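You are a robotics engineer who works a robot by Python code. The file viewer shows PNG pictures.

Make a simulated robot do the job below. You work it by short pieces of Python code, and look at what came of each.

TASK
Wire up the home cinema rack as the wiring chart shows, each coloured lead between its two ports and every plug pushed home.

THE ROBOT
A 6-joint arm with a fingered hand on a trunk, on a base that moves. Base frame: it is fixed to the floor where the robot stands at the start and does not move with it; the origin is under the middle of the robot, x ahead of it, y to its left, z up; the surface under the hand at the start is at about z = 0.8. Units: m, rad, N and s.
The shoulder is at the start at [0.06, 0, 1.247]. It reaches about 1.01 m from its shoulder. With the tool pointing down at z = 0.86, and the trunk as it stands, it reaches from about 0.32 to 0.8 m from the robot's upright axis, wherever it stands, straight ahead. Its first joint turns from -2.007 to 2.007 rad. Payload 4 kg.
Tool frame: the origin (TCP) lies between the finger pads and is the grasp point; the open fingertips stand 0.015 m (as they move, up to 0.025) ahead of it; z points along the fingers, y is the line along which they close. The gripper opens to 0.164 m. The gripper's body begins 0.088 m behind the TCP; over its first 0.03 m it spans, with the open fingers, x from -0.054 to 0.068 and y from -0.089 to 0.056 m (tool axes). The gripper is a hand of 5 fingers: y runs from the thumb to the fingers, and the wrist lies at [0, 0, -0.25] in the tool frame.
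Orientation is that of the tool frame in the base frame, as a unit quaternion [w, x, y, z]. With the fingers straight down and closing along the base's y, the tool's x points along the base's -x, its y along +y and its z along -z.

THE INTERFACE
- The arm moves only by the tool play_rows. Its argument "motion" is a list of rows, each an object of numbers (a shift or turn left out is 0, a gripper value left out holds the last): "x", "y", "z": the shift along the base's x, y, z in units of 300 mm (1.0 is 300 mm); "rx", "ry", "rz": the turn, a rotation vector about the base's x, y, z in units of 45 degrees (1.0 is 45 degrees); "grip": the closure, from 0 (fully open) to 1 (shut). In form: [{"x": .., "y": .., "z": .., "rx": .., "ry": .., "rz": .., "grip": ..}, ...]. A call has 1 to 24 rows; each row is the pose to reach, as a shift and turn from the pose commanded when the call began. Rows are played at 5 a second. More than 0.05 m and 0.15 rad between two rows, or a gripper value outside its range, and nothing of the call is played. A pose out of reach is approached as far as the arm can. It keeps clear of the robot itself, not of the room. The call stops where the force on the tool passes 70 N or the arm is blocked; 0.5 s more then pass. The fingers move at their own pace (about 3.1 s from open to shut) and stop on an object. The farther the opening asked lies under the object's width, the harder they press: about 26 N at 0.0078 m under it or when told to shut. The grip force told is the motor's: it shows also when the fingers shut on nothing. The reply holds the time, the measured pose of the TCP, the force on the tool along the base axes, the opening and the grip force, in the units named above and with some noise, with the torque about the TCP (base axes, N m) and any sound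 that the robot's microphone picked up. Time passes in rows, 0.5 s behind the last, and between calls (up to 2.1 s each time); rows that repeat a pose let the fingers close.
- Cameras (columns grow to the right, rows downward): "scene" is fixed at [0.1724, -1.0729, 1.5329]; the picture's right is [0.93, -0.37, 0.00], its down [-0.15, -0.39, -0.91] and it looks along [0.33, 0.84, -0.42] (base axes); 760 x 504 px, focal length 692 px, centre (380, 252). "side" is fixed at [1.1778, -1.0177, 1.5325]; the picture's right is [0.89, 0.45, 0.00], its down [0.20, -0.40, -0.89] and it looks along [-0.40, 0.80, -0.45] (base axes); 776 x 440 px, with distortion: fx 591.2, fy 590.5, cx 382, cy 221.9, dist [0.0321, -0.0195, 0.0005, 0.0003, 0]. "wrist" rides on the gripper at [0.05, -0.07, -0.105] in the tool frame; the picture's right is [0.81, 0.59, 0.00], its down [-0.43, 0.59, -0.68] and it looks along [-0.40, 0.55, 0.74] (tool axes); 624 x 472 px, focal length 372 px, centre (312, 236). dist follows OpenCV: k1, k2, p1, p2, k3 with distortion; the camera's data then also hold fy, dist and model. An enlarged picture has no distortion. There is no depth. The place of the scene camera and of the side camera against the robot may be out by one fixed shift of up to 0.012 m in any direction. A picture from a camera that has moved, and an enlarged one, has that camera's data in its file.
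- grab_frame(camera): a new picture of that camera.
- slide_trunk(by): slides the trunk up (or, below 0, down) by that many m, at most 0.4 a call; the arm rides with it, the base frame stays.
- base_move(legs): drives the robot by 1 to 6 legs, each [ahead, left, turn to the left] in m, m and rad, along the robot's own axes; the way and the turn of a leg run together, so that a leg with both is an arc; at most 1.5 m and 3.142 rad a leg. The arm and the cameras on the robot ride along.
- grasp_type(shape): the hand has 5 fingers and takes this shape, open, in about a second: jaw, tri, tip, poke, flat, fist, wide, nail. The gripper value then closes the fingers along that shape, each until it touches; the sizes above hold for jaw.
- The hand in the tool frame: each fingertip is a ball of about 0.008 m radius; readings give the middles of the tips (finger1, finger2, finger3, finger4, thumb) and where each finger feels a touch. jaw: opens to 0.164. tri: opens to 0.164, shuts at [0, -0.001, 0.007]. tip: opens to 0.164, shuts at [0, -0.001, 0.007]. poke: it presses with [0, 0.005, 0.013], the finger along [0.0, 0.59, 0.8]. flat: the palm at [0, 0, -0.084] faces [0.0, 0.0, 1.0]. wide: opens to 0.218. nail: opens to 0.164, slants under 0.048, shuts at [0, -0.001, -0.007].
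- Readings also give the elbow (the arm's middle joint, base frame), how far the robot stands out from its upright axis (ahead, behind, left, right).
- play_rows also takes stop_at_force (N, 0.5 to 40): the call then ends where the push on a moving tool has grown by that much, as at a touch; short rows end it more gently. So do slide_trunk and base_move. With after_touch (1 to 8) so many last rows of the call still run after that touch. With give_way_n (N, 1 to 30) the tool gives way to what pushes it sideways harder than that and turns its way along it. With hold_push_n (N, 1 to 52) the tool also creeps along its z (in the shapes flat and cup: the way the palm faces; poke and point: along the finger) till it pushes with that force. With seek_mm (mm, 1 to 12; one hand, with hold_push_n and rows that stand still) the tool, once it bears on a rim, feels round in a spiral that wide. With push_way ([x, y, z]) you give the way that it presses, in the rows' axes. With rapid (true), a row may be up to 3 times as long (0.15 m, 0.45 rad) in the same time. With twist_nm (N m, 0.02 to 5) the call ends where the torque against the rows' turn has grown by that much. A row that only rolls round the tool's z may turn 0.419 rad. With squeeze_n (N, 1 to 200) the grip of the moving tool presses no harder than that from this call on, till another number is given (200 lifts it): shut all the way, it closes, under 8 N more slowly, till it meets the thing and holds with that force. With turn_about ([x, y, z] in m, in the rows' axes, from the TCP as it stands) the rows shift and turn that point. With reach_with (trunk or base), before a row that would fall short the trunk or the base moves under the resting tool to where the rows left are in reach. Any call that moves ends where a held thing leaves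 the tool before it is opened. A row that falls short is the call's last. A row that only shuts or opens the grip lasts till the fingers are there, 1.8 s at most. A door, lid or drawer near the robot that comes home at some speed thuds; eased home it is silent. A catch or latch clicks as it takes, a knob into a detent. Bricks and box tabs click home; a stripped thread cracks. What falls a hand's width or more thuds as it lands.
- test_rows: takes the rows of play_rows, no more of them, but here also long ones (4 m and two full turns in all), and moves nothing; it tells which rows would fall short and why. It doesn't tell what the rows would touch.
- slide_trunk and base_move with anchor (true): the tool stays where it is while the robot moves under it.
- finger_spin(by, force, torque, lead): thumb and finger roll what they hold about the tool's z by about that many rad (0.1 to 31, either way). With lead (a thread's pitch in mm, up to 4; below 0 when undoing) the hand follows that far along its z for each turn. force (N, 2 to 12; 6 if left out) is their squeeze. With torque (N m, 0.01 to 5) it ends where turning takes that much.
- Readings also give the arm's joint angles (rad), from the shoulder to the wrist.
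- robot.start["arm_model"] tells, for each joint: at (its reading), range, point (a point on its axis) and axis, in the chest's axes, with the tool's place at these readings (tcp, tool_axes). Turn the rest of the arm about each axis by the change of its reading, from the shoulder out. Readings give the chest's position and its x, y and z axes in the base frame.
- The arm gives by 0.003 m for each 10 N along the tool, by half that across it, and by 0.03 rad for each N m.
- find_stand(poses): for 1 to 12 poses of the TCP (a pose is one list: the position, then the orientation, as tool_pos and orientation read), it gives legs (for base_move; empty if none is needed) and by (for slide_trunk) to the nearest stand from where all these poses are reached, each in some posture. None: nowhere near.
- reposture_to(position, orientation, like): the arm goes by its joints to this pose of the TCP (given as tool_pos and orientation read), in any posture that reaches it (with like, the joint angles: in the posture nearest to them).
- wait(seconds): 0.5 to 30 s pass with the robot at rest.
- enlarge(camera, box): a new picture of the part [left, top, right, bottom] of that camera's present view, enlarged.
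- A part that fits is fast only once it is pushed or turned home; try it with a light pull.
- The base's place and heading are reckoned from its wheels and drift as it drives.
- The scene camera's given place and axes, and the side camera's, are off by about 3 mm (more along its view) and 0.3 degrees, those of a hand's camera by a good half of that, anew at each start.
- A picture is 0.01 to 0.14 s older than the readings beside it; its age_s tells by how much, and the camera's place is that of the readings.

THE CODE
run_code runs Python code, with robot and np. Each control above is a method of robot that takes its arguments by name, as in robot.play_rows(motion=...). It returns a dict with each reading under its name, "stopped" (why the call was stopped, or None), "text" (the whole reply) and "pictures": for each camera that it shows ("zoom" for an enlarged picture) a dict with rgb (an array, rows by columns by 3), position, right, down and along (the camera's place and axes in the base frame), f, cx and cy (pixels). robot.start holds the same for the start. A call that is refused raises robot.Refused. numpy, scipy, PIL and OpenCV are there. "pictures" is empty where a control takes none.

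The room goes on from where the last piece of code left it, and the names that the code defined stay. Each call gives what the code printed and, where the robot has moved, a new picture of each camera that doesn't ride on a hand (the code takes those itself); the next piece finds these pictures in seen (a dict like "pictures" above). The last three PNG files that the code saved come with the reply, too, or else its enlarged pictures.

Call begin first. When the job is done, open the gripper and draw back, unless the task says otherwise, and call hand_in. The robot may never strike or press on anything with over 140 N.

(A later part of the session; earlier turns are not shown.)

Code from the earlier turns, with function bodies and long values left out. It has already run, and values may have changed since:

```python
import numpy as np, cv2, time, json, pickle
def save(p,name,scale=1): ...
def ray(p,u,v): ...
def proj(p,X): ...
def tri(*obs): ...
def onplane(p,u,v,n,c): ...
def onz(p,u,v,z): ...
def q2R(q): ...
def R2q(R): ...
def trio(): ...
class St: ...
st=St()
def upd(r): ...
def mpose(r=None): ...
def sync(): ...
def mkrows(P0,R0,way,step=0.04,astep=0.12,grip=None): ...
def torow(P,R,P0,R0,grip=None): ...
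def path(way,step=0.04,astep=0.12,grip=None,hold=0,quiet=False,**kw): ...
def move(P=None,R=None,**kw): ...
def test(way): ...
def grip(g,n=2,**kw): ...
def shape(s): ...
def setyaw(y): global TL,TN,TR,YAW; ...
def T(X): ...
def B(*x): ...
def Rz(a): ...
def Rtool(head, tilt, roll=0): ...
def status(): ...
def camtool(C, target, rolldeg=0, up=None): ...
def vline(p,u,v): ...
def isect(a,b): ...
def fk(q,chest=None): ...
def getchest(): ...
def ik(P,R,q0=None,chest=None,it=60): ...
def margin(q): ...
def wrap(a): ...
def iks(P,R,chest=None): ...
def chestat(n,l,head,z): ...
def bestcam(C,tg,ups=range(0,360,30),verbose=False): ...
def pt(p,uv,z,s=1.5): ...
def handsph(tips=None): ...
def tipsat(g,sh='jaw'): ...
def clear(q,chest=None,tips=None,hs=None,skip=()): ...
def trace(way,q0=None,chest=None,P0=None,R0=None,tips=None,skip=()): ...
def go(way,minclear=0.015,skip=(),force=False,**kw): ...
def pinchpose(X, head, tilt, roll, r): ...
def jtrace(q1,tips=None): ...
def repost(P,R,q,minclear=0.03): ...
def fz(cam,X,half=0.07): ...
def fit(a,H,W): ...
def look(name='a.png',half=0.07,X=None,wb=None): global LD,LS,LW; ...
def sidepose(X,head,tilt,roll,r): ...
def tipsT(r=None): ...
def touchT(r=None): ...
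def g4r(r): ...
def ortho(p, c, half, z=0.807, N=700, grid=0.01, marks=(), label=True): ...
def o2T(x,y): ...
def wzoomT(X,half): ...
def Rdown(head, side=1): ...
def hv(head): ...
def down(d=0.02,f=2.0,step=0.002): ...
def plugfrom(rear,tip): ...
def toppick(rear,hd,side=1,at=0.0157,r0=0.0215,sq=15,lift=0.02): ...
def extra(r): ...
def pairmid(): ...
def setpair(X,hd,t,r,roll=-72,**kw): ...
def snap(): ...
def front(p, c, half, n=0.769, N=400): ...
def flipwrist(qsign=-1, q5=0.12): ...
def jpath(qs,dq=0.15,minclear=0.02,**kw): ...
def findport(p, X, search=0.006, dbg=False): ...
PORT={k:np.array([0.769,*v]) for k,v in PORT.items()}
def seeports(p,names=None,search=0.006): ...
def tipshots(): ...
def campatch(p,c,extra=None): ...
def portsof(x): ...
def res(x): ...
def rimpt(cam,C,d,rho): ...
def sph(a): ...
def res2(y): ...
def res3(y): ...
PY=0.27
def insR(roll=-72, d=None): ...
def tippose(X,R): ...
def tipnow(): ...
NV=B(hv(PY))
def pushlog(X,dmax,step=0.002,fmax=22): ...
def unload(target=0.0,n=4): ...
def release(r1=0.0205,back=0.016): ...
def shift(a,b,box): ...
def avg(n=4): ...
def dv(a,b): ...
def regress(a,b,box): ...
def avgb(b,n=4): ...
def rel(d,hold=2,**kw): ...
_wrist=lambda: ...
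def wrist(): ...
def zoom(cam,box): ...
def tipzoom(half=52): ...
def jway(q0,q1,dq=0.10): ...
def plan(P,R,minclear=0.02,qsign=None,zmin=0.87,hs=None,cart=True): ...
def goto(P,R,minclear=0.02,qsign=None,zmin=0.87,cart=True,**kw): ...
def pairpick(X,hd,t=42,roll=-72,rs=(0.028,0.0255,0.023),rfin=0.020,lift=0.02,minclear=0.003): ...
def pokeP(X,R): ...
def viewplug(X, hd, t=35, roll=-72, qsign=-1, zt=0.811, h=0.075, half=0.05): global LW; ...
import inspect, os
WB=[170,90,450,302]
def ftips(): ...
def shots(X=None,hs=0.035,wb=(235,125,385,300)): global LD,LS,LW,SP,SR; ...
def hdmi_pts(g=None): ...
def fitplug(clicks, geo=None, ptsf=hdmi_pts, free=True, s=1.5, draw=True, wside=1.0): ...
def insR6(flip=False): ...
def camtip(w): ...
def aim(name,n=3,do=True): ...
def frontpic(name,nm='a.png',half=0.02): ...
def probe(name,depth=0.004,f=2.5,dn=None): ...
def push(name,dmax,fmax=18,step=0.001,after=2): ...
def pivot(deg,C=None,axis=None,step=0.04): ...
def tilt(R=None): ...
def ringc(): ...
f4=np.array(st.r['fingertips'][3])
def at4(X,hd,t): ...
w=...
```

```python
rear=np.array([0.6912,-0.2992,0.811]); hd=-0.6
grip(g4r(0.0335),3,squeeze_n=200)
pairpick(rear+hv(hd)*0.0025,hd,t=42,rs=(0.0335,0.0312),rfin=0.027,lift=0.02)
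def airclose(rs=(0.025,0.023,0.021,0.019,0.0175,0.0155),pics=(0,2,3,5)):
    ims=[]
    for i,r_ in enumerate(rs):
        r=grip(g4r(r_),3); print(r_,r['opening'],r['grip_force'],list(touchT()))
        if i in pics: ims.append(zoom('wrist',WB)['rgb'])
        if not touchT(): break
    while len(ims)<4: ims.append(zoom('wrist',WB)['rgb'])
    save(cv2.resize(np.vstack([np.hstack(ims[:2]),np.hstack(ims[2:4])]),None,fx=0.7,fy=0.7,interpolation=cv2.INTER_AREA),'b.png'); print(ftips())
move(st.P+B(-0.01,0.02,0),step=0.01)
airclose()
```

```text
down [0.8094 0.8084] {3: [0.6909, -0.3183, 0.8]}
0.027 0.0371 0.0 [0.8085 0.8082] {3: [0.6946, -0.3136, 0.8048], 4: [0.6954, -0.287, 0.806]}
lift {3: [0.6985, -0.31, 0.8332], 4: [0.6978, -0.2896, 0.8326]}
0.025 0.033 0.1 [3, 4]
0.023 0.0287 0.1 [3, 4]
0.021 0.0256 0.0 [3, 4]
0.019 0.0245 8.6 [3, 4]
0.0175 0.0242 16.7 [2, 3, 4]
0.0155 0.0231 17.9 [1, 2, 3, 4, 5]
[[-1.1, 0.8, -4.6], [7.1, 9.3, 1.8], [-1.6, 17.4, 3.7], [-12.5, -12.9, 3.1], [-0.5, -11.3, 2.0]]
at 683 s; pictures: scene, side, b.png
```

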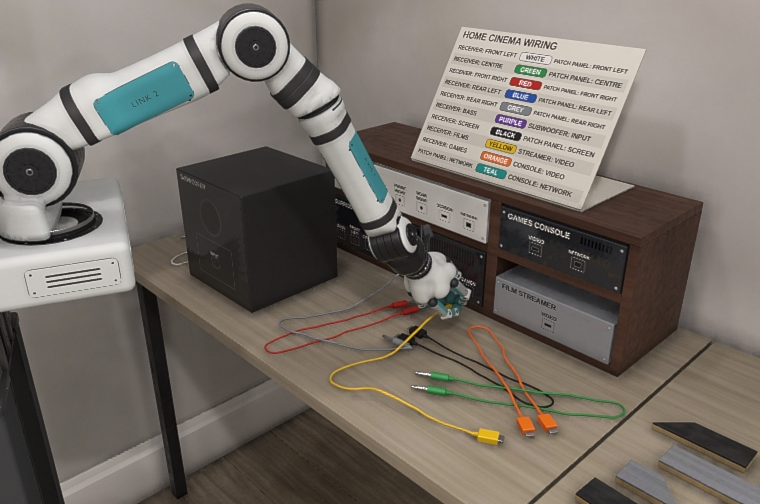

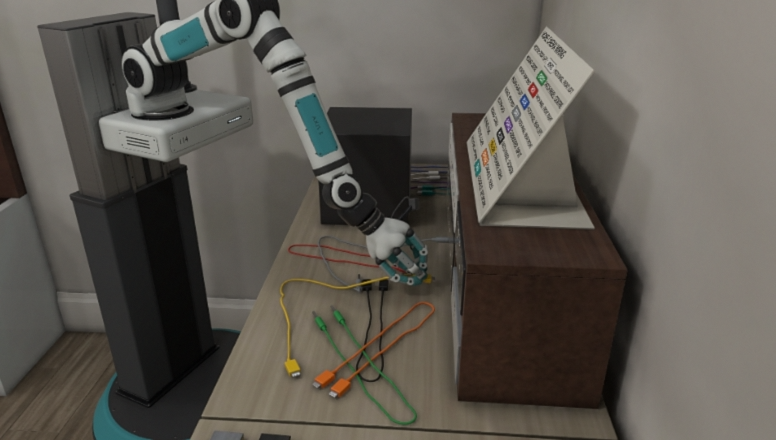

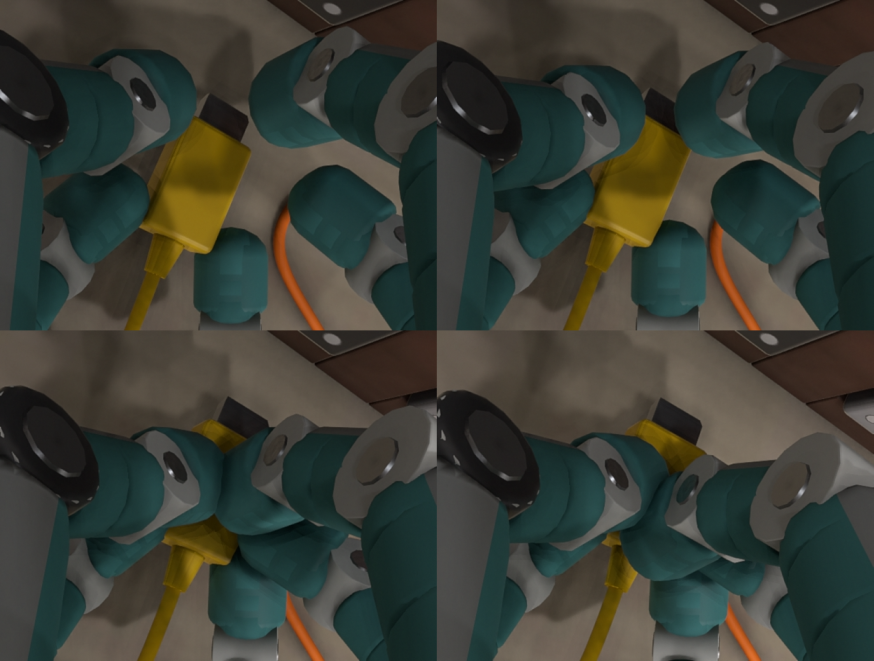

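```python
R=Rtool(0,58,-72); P=B(0.67,-0.23,0.875)
go([(P,R)],step=0.012,astep=0.07,hold=3); print(touchT(),st.r['grip_force'])
shots(X=st.P+st.R@np.array([0,0,0.02]),wb=(240,110,390,270))
```

```text
{1: [0.6714, -0.2305, 0.8744], 2: [0.6749, -0.2392, 0.8728], 3: [0.6703, -0.2414, 0.8663], 4: [0.6706, -0.2181, 0.8656], 5: [0.675, -0.2209, 0.8731]} 18.4
at 685 s; pictures: scene, side, a.png, b.png, c.png
```

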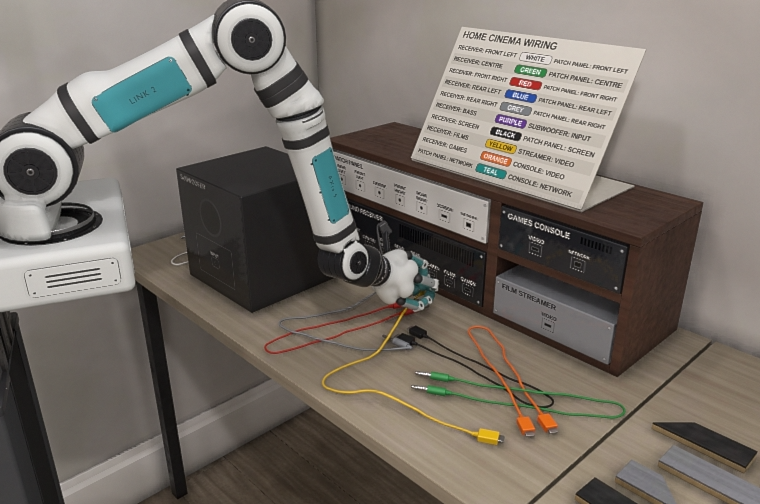

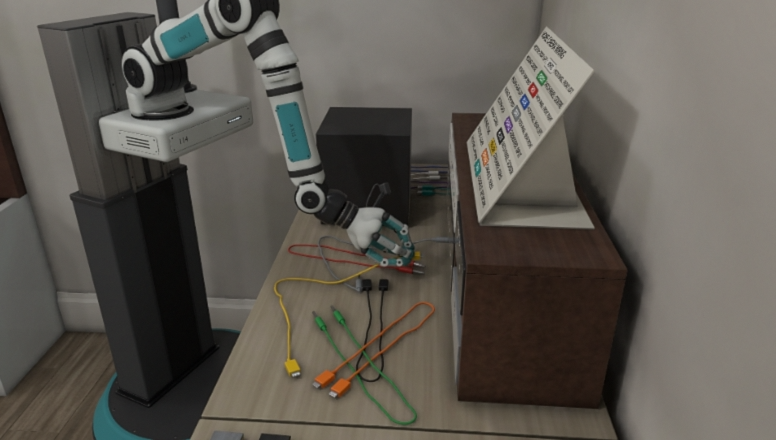

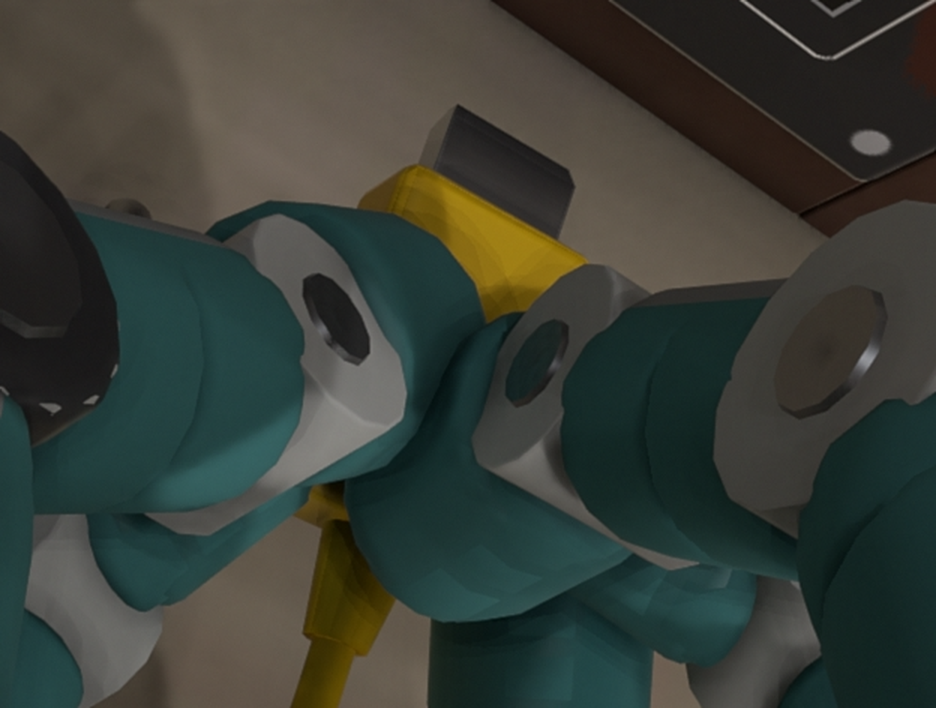

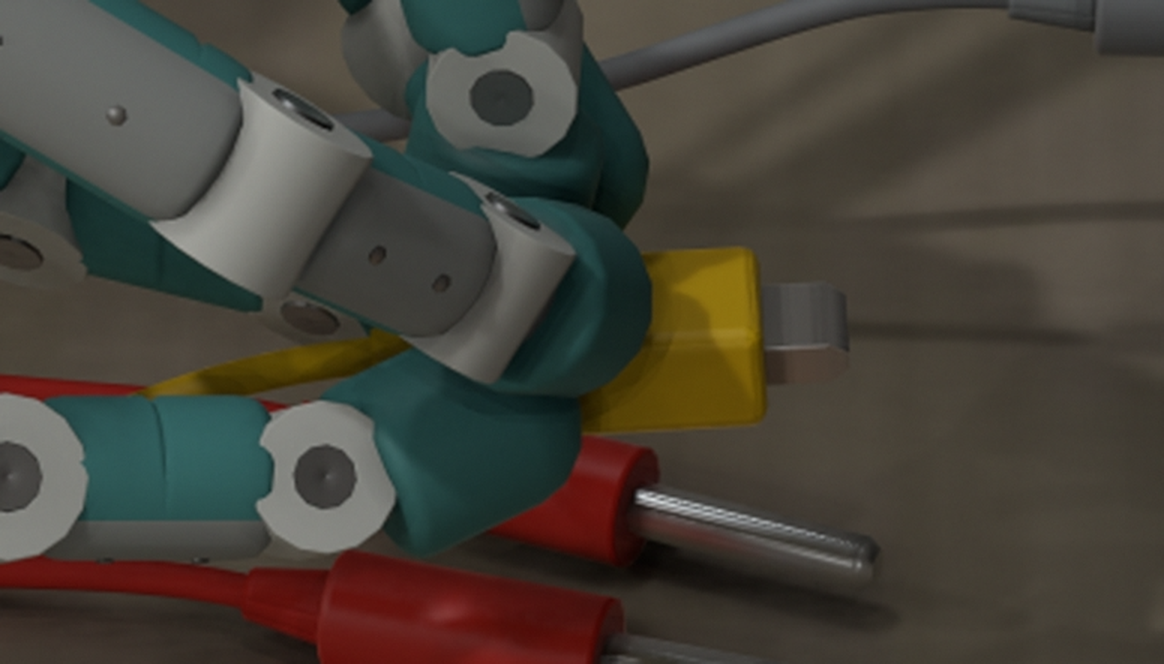

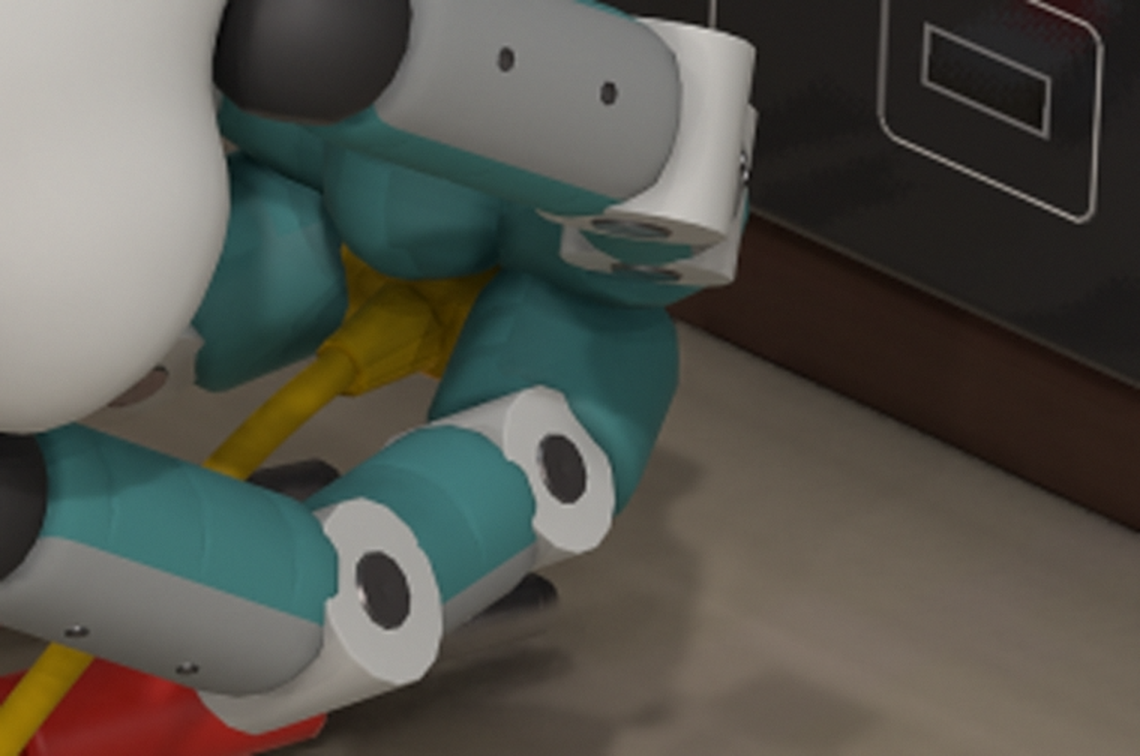

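```python
x=fitplug({'w':{'tTL':(457,104),'tTR':(575,175),'tBL':(431,129),'fTL':(414,167),'fTL-fTR':(583,260),'fBL':(362,198),'e':(335,639)},
 'd':{'tTL':(845,283),'tTR':(848,345),'tBR':(849,382),'bTL':(761,284),'bTR':(764,349),'bBR':(766,385),'fTL':(755,250),'fTR':(760,337),'fBR':(764,421),'fTL-rTL':(648,256),'fBR-rBR':(585,431)},
 's':{'e':(339,368)}},free=False)
os.replace('a.png','b.png')
def approach(name,d=0.014,qsign=-1,minclear=0.003):
    X=PORT[name]; R=insR6(); P,_=tippose(X-hv(PY)*d,R); P1=P-NV*0.02
    if np.linalg.norm(P1-st.P)>0.06: goto(P1,R,qsign=qsign,minclear=min(0.012,max(minclear,0.008)),zmin=0.84,step=0.015,astep=0.07)
    go([(P,R)],step=0.008,astep=0.05,hold=3,minclear=minclear); print('tilt',round(tilt(),1),'tip',((tipnow()-X)*1000).round(1))
approach('rFILMS'); aim('rFILMS',n=1); probe('rFILMS'); frontpic('rFILMS')
```

```text
tip T [ 0.7068 -0.2266  0.8624] tool [ 0.0073 -0.0059  0.0379] ypr [ 2.9 -3.3 -0.7] sd [0.82 0.17 1.05] [0.8 0.7 0.4]
geo [13.7  4.4  9.  20.  11.  31.  11. ] camshift [ 1.2 -1.5  0.5 -2.4] res 4.4 0.89
tilt 54.7 tip [-14.3   1.5  -0.3]
aim dn,dl,dz [[12.7, -1.1, -1.2]] score 0.5 size [27.86 21.83]
-3.0 [ 0.  -0.2 -0.1] [] | -2.0 [ 0.3  0.1 -0.6] [] | -1.0 [-0.2  0.1  0. ] [] | -0.0 [-0.9  0.4 -0.3] [] | 1.0 [-2.1  0.6  0.4] [] | 2.0 [-2.5  0.2  0.4] [] | blocked
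at 694 s; pictures: scene, side, b.png, a.png
```

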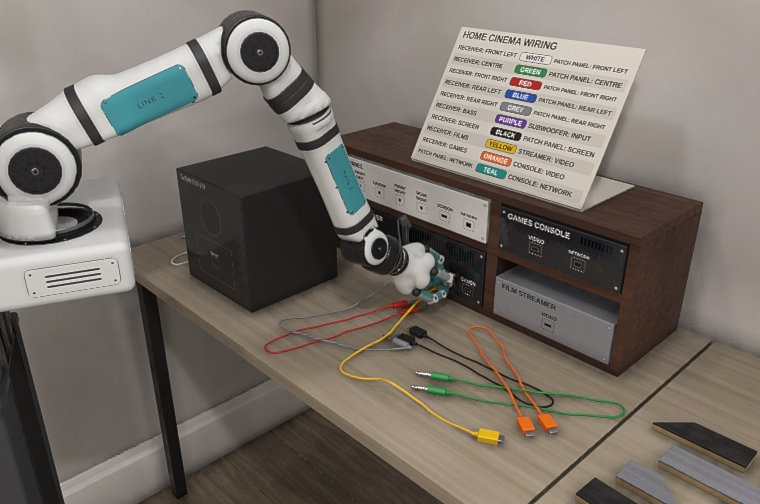

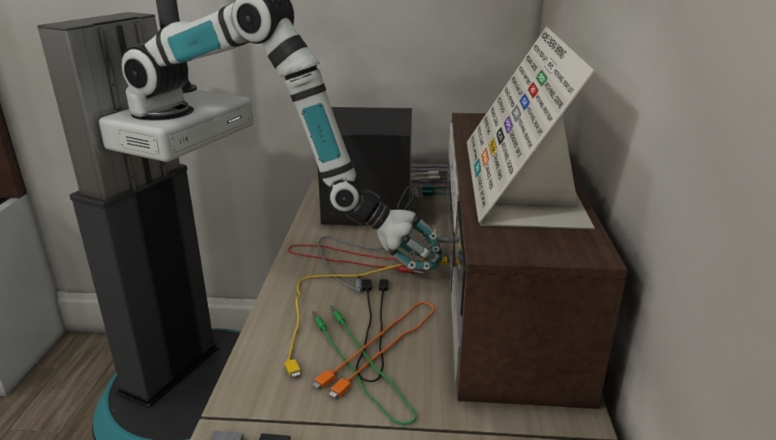

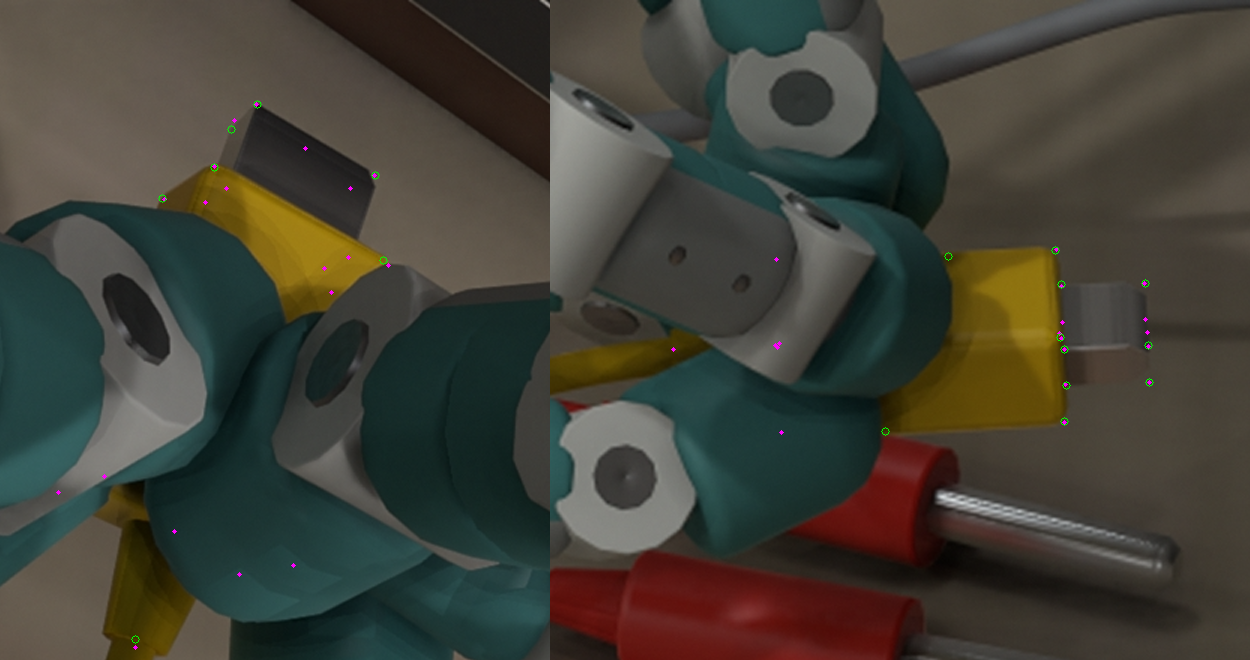

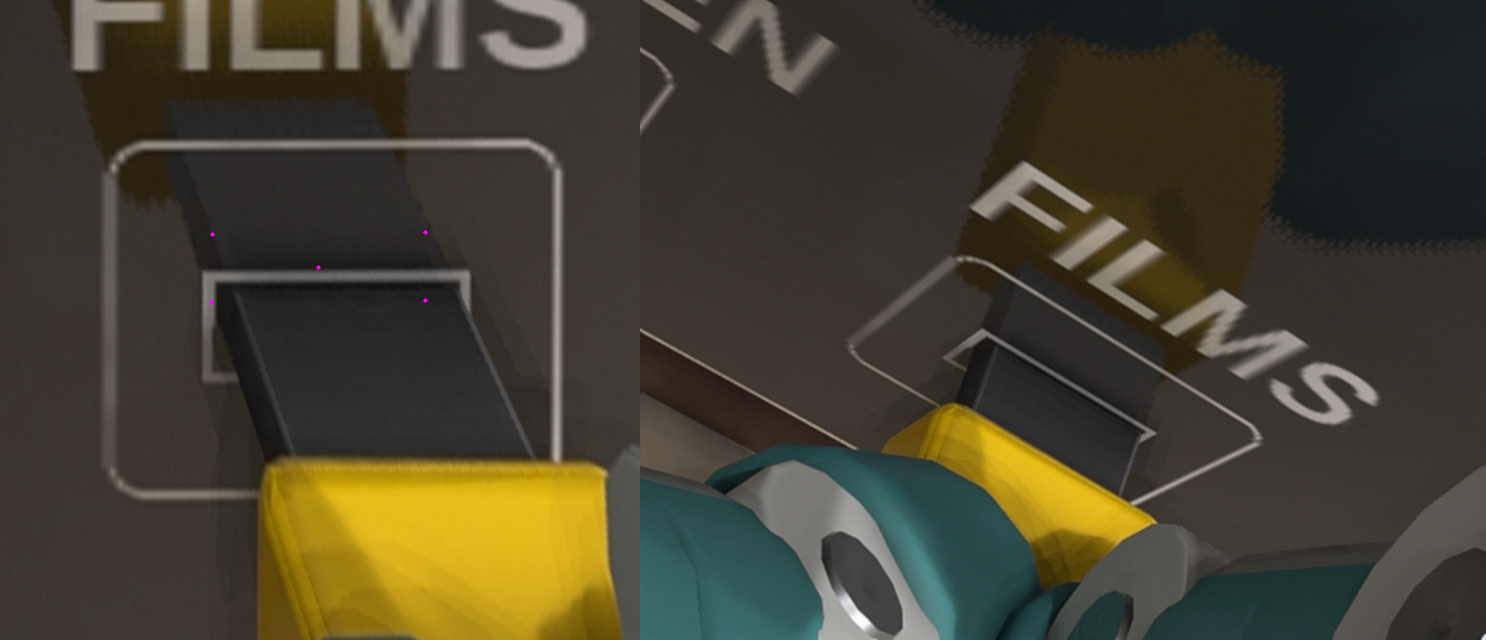

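```python
ok=push('rFILMS',0.013,fmax=17)
def gap(name,half=0.016): return fz('side',B(PORT[name]-[0.012,0,0]),half)['rgb']
def pairpos():
    f=np.array(st.r['fingertips']); return (f[2]+f[3])/2
U162=np.array([np.cos(np.radians(162)),np.sin(np.radians(162)),0])
def pairat(r): return U162*0.809*r+[0,0,0.007]
def openpair(rs=(0.0195,0.0195,0.0225,0.026,0.030),back=(0,0,0,0.0005,0.002)):
    C=st.P+st.R@pairpos(); P0,R0=st.P.copy(),st.R.copy(); rows=[]
    for i,(r_,b) in enumerate(zip(rs,back)):
        P=C-R0@pairat(r_)-NV*b
        if i==0: P=(P+P0)/2
        rows.append(torow(P,R0,P0,R0,g4r(r_)))
    r=upd(robot.play_rows(motion=rows+[rows[-1]]*2,squeeze_n=200))
    if r['stopped']: print('stopped',r['stopped']); st.P,st.R=mpose()
    else: st.P=P
    print('open',r['opening'],T(r['force']).round(1),touchT(),extra(r)); return r
def lean(tgt,pre=6):
    while tilt()<tgt-0.5:
        w=pivot(min(6,tgt-tilt())); t=trace(w)
        if t['margin']<0.03 or t['clear'].get('table',(1,))[0]<0.012: print('lean limit',t); break
        path(w,hold=2); unload(-pre,n=2)
if ok:
    G=[gap('rFILMS')]; unload(-6); lean(67); print(unload(-1)); G.append(gap('rFILMS')); openpair(); G.append(gap('rFILMS'))
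    save(np.hstack([g[:,200:620] for g in G]),'b.png')
look('a.png',0.05,wb=[200,110,430,284])
```

```text
3.0 2.0 [-3.9 -0.4  0.6] 
4.0 2.0 [-5.3 -0.8 -0.5] 
5.0 2.4 [-7.2 -0.1  1.2] 
6.0 1.7 [-8.2  0.   0.9] 
7.0 1.9 [-8.9 -0.6  0.3] 
8.0 4.0 [-10.7  -0.    2.1] 
9.0 4.2 [-12.   -0.1   1.2] 
10.0 4.4 [-12.2  -0.2   2.5] 
11.0 6.0 [-11.    0.8   0.5] 
12.0 6.1 [-12.   1.   1.] 
13.0 6.4 [-13.    1.2   1.3] 
14.0 8.8 [-12.4   1.    0.9] ['heard: snap']
15.0 9.1 [-12.3   0.7   1.6] 
16.0 9.2 [-13.5   1.2   1.7] 
  > ['stopped in row 5: the held thing left the tool; the commanded pose is now the measured one']
  STOPPED stopped in row 5: the held thing left the tool; the commanded pose is now the measured one
  > ['stopped in row 4: the held thing left the tool; the commanded pose is now the measured one']
  STOPPED stopped in row 4: the held thing left the tool; the commanded pose is now the measured one
  > ['stopped in row 3: the held thing left the tool; the commanded pose is now the measured one']
  STOPPED stopped in row 3: the held thing left the tool; the commanded pose is now the measured one
[0.1021 0.5196 0.37  ]
open 0.0447 [ 0.3  0.3 -0.4] {} []
at 724 s; pictures: scene, side, b.png, a.png
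```

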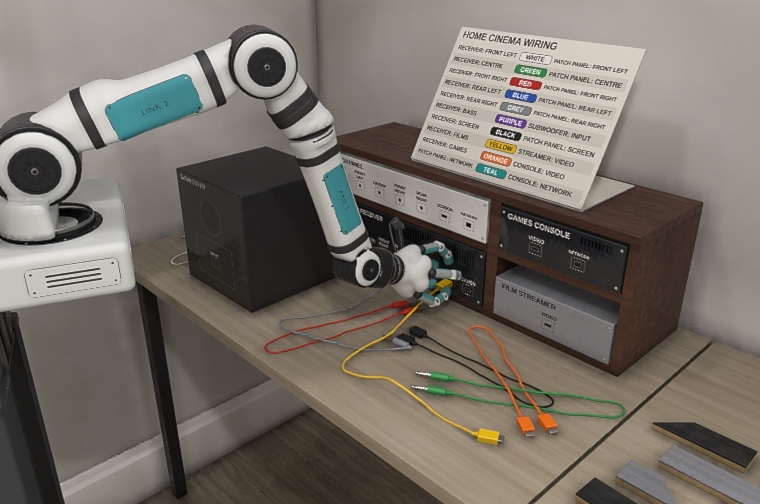

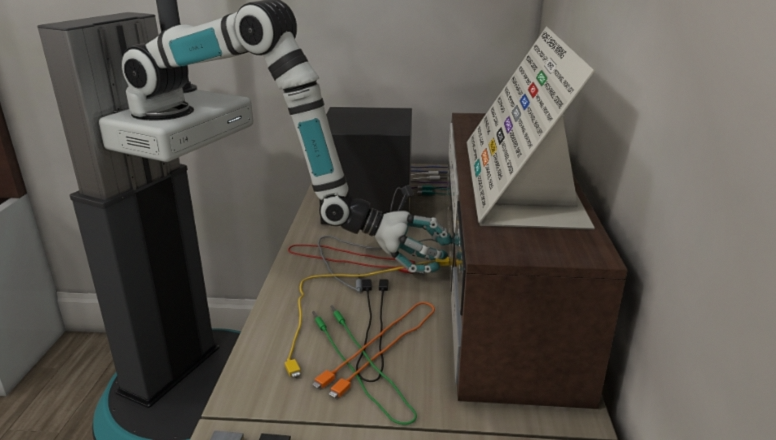

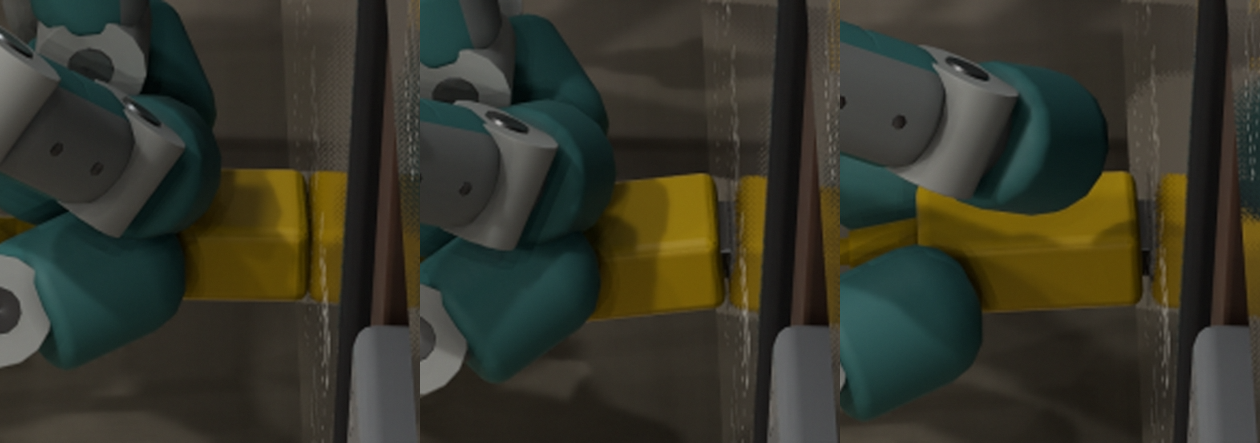

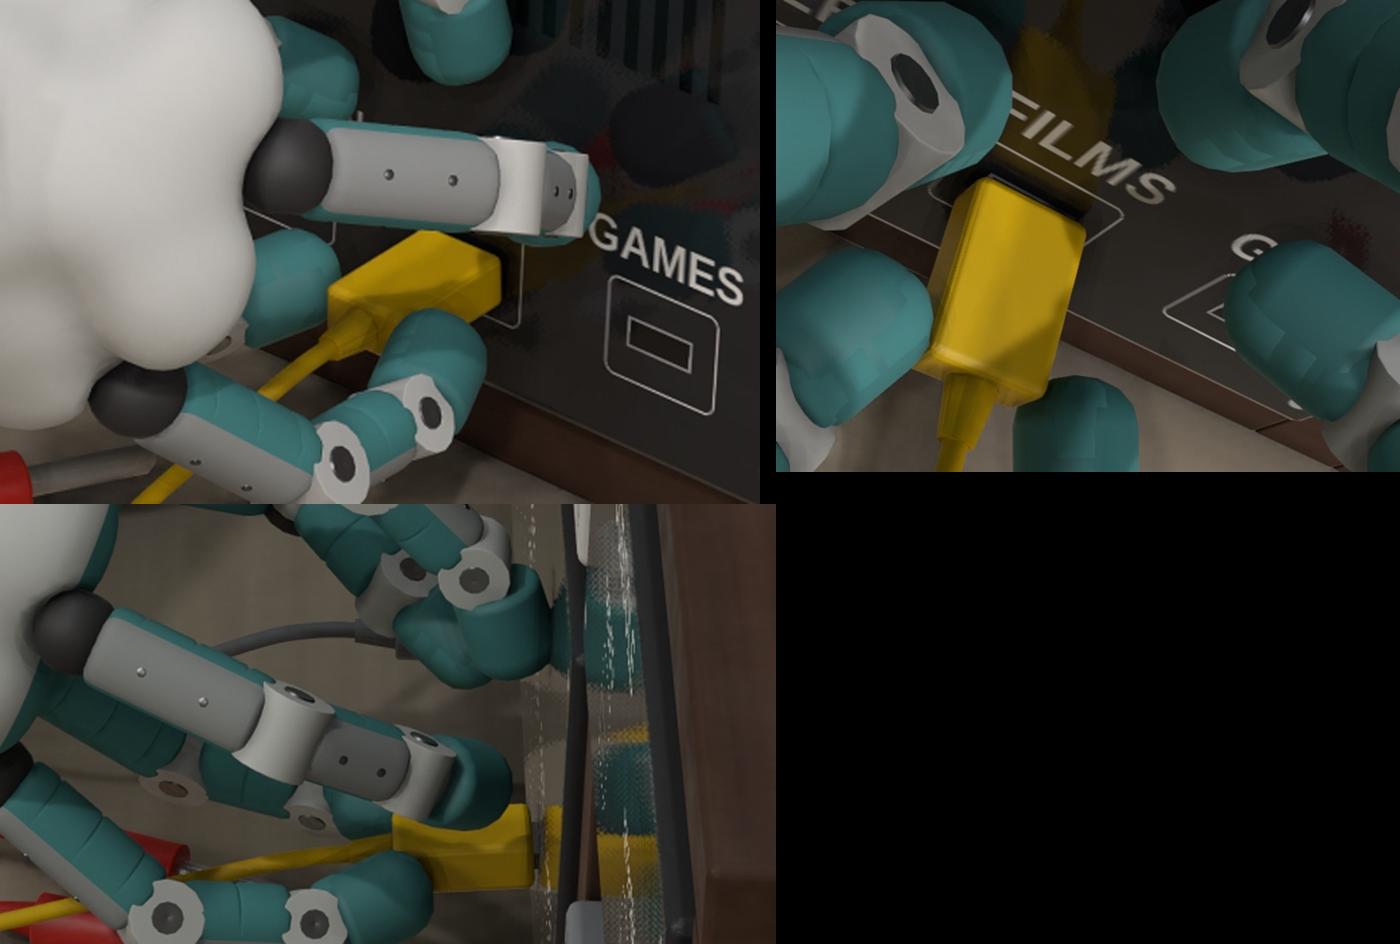

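```python
def repush(name,L=0.031,r1=0.0215,f=14,dz=0.0,r0=None,leave=True):
    X=PORT[name]; R=st.R.copy()
    r0=r0 or (st.r['opening']+0.016)/2
    C=T(st.P+R@pairat(r0)); nb=X[0]-L-0.0135
    move(st.P+TN*(nb-C[0]),step=0.004,quiet=True,stop_at_force=4)
    C=B(nb,X[1],X[2]+dz); P=C-R@pairat(r1)
    path([(P,R)],step=0.004,grip=g4r(r1),hold=3,quiet=True); print('behind',touchT(),((tipsT()[2:4]-X)*1000).round(1).tolist())
    ex=[]; o=[]
    for i in range(25):
        r=move(st.P+NV*(0.002 if i<2 else 0.0012),hold=2,quiet=True); F=T(r['mean force']); ex+=extra(r); o.append((round(float((tipsT()[2:4,0].mean()-X[0])*1000),1),round(float(F[0]),1)))
        if -F[0]>f or tipsT()[2:4,0].mean()>X[0]-L-0.001: break
    print(o,F.round(1),list(touchT()),ex); g=gap(name)
    if leave: leavepair(name,L,r1)
    return g
def leavepair(name,L=0.031,r1=0.0215):
    X=PORT[name]; R=st.R.copy(); C=T(st.P+R@pairat(r1)); move(st.P+TN*(X[0]-L-0.016-C[0]),step=0.004,quiet=True)
    C=st.P+R@pairat(r1); path([(C-R@pairat(0.028),R)],step=0.003,grip=g4r(0.028),hold=1,quiet=True)
    r=move(st.P+B(-0.012,0,0.035),step=0.005,stop_at_force=4,quiet=True); print('left',r['stopped'],touchT())
g=repush('rFILMS'); G=[g,gap('rFILMS')]; save(np.hstack([g[:,200:620] for g in G]),'b.png')
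look('a.png',0.05,X=B(PORT['rFILMS']-[0.03,0,0]))
```

```text
behind {} [[-44.2, -10.7, 1.0], [-43.4, 13.3, 0.8]]
[(-42.3, -2.2), (-41.9, -5.1), (-41.9, -7.1), (-41.8, -8.4), (-42.0, -10.7), (-41.0, -14.5)] [-14.5  -2.1  -0.5] [3, 4] []
left None {}
at 736 s; pictures: scene, side, b.png, a.png
```

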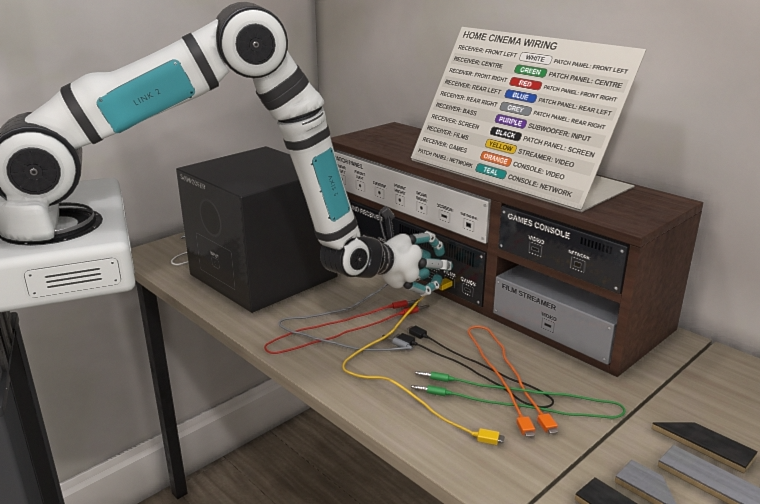

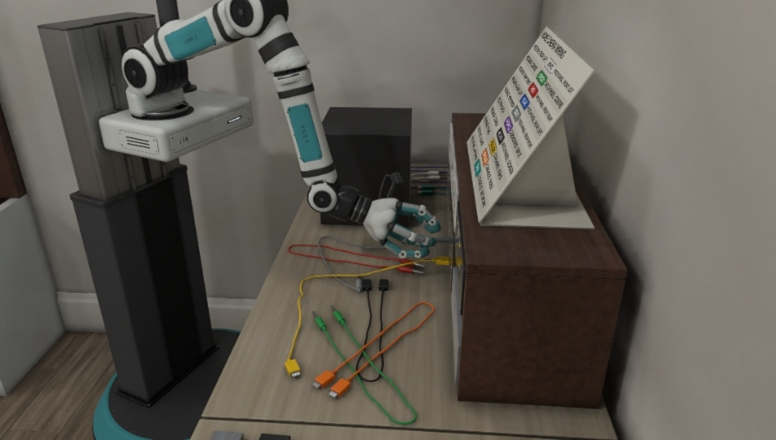

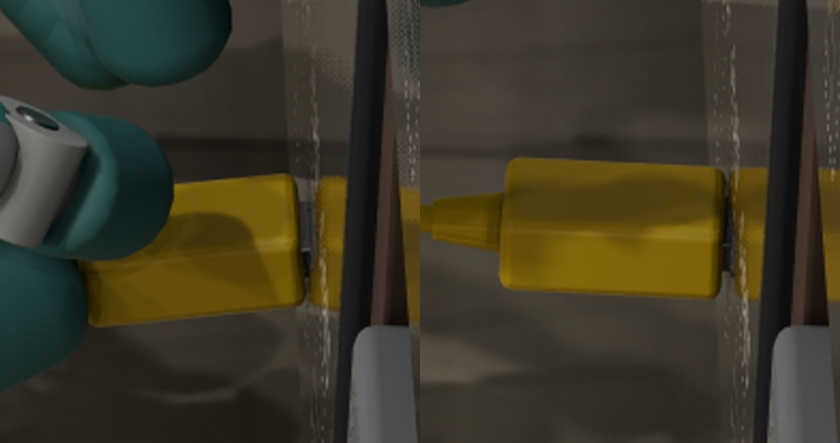

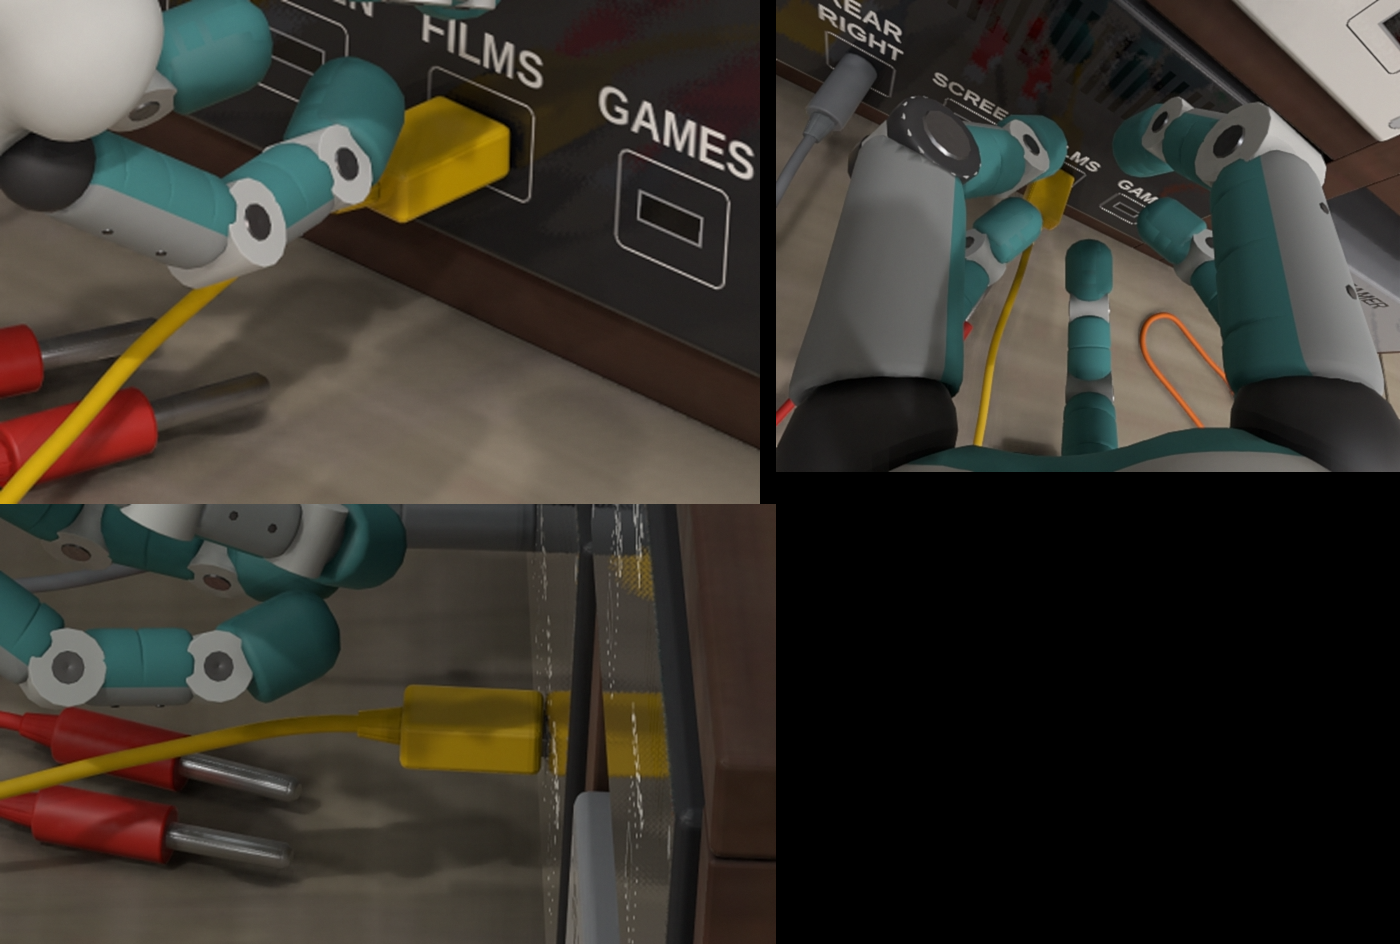

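```python
X=PORT['rFILMS']; R=st.R.copy()
C=B(X[0]-0.031-0.016,X[1]-0.001,X[2]+0.001)
path([(C-R@pairat(0.028)+[0,0,0.012],R),(C-R@pairat(0.028),R)],step=0.005,quiet=True,stop_at_force=4)
path([(C-R@pairat(0.0215),R)],step=0.004,grip=g4r(0.0215),hold=3,quiet=True); print(touchT())
G=[gap('rFILMS')]
for i in range(20):
    r=move(st.P+NV*0.0015,hold=2,quiet=True); F=T(r['mean force'])
    if -F[0]>13: break
print(F,touchT(),extra(r)); G.append(gap('rFILMS'))
for d in ([0,0,0.002],[0,0,-0.004],[0,0,0.002],[0.002,0,0]):
    r=move(st.P+B(d),step=0.001,hold=2,quiet=True); print(T(r['mean force']).round(1),extra(r)); G.append(gap('rFILMS'))
save(np.vstack([np.hstack([g[80:400,200:620] for g in G[:3]]),np.hstack([g[80:400,200:620] for g in G[3:]])]),'a.png')
```

```text
{}
[-15.6067  -0.7481   0.18  ] {3: [0.735, -0.2235, 0.8411], 4: [0.7344, -0.203, 0.8394]} []
[-15.3  -1.5  -0.7] []
[-16.8  -0.4   1.7] []
[-14.5  -0.2   2. ] []
[-18.6   0.6   1.1] []
at 752 s; pictures: scene, side, a.png
```

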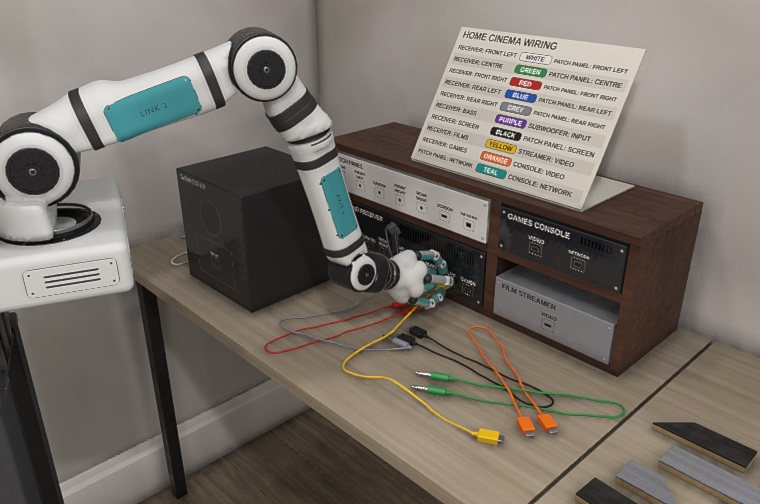

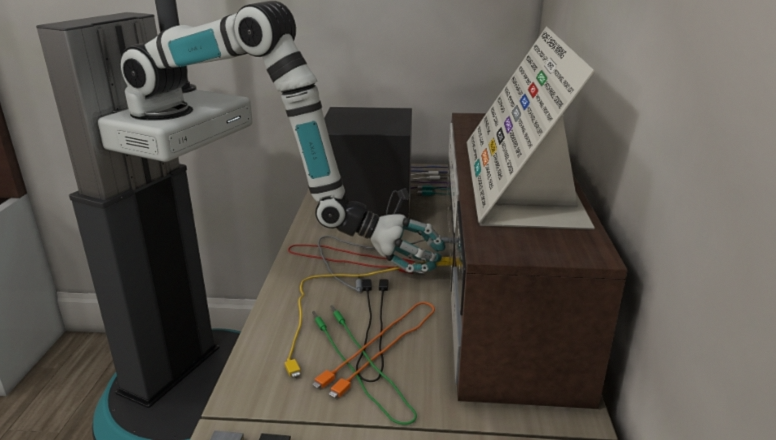

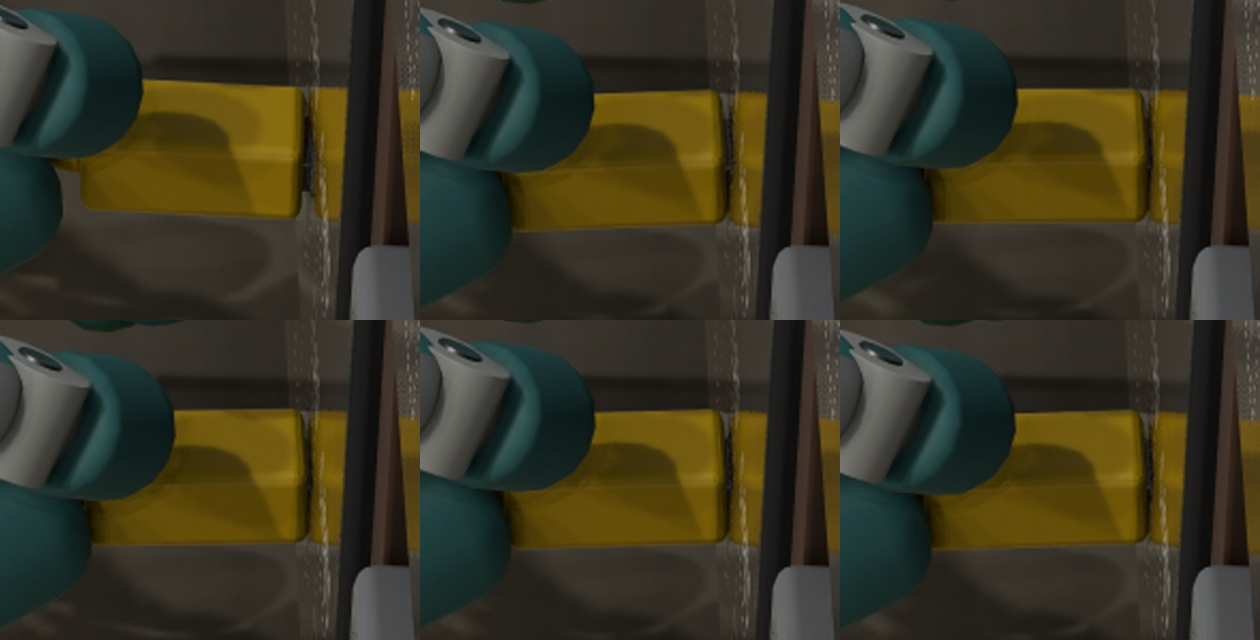

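```python
move(st.P+[0,0,0.002],step=0.001,hold=1,quiet=True); G=[gap('rFILMS')]
move(st.P-NV*0.016,step=0.002,quiet=True); G.append(gap('rFILMS'))
leavepair('rFILMS',L=0.037); G.append(gap('rFILMS'))
save(np.hstack([g[80:400,200:620] for g in G]),'b.png')
go([(st.P+B(-0.03,0,0.04),st.R)])
viewplug((0.47,-0.56),-65,t=40,h=0.06,half=0.06,qsign=None); status()
```

```text
left None {}
T [ 0.4653 -0.5472  0.8909] q [0.074, 0.81, -0.476, 0.334] F [-0.2, 0.6, -0.4] open 0.1135 gf 0.1 J [0.454, 0.869, 0.0, 1.813, 0.726, -0.29, 1.41] base [0.0003, -0.0001, 0.005] trunk [-0.758, 0.232]
at 764 s; pictures: scene, side, b.png, a.png
```

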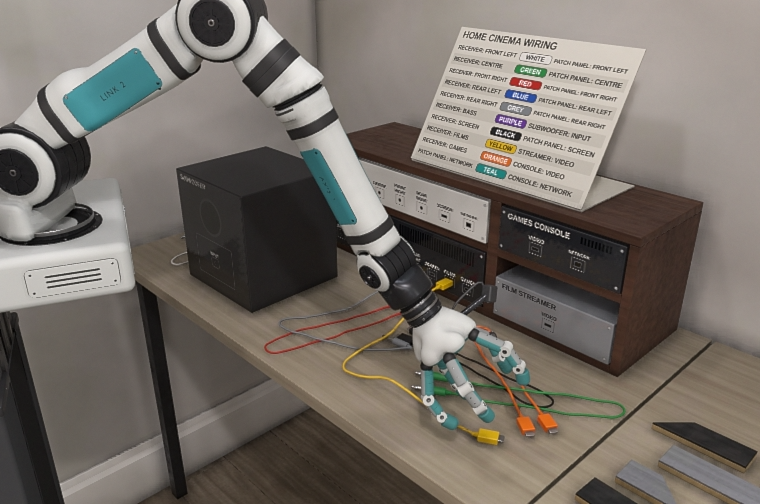

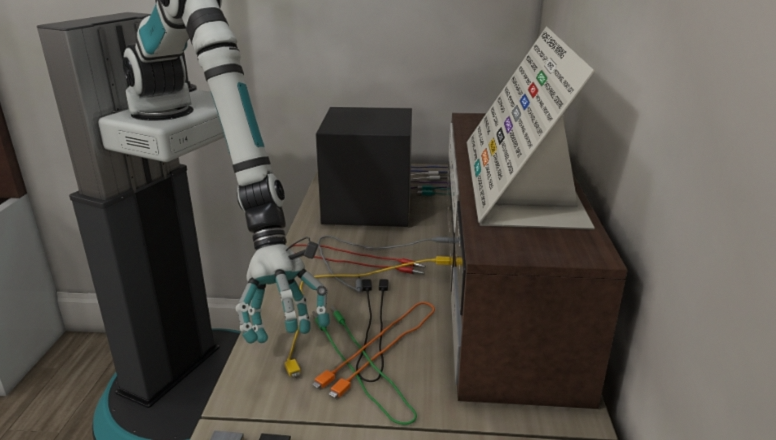

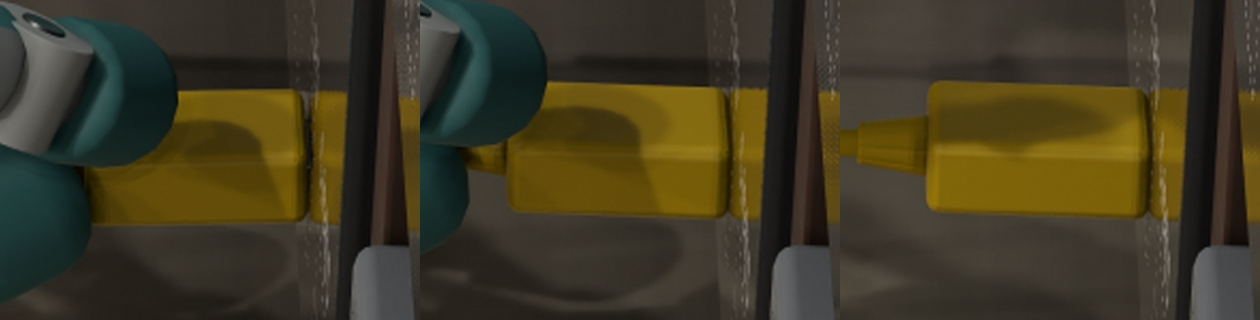

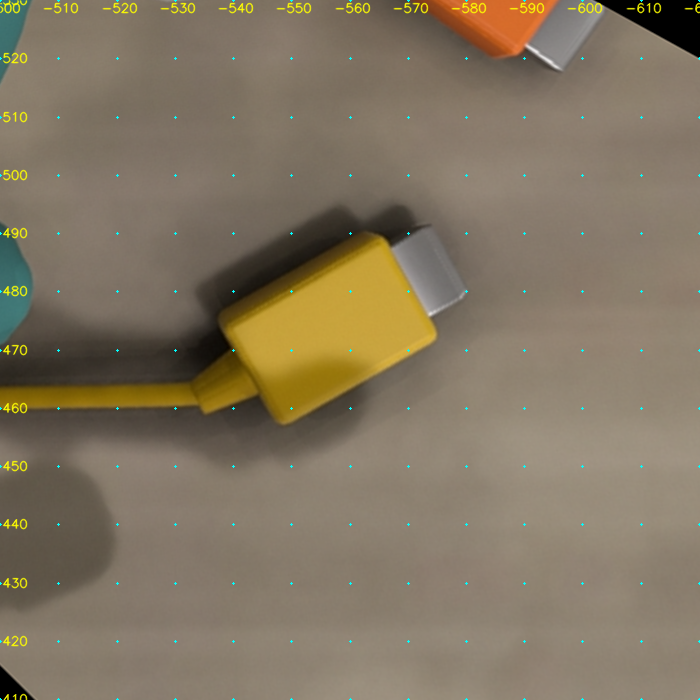

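```python
rearY,hdY=plugfrom((252,375),(407,285))
viewplug((0.56,-0.575),-125,t=35,h=0.06,half=0.065,qsign=-1); status()
```

```text
rear [ 0.4656 -0.5433  0.811 ] head -59.9 len 0.0308
T [ 0.5687 -0.5646  0.8886] q [-0.205, -0.469, 0.829, -0.225] F [0.2, -0.3, 0.4] open 0.1136 gf 0.2 J [0.234, 1.396, 0.0, 0.672, 2.457, -1.162, 0.618] base [0.0003, -0.0001, 0.005] trunk [-0.758, 0.232]
at 768 s; pictures: scene, side, a.png
```

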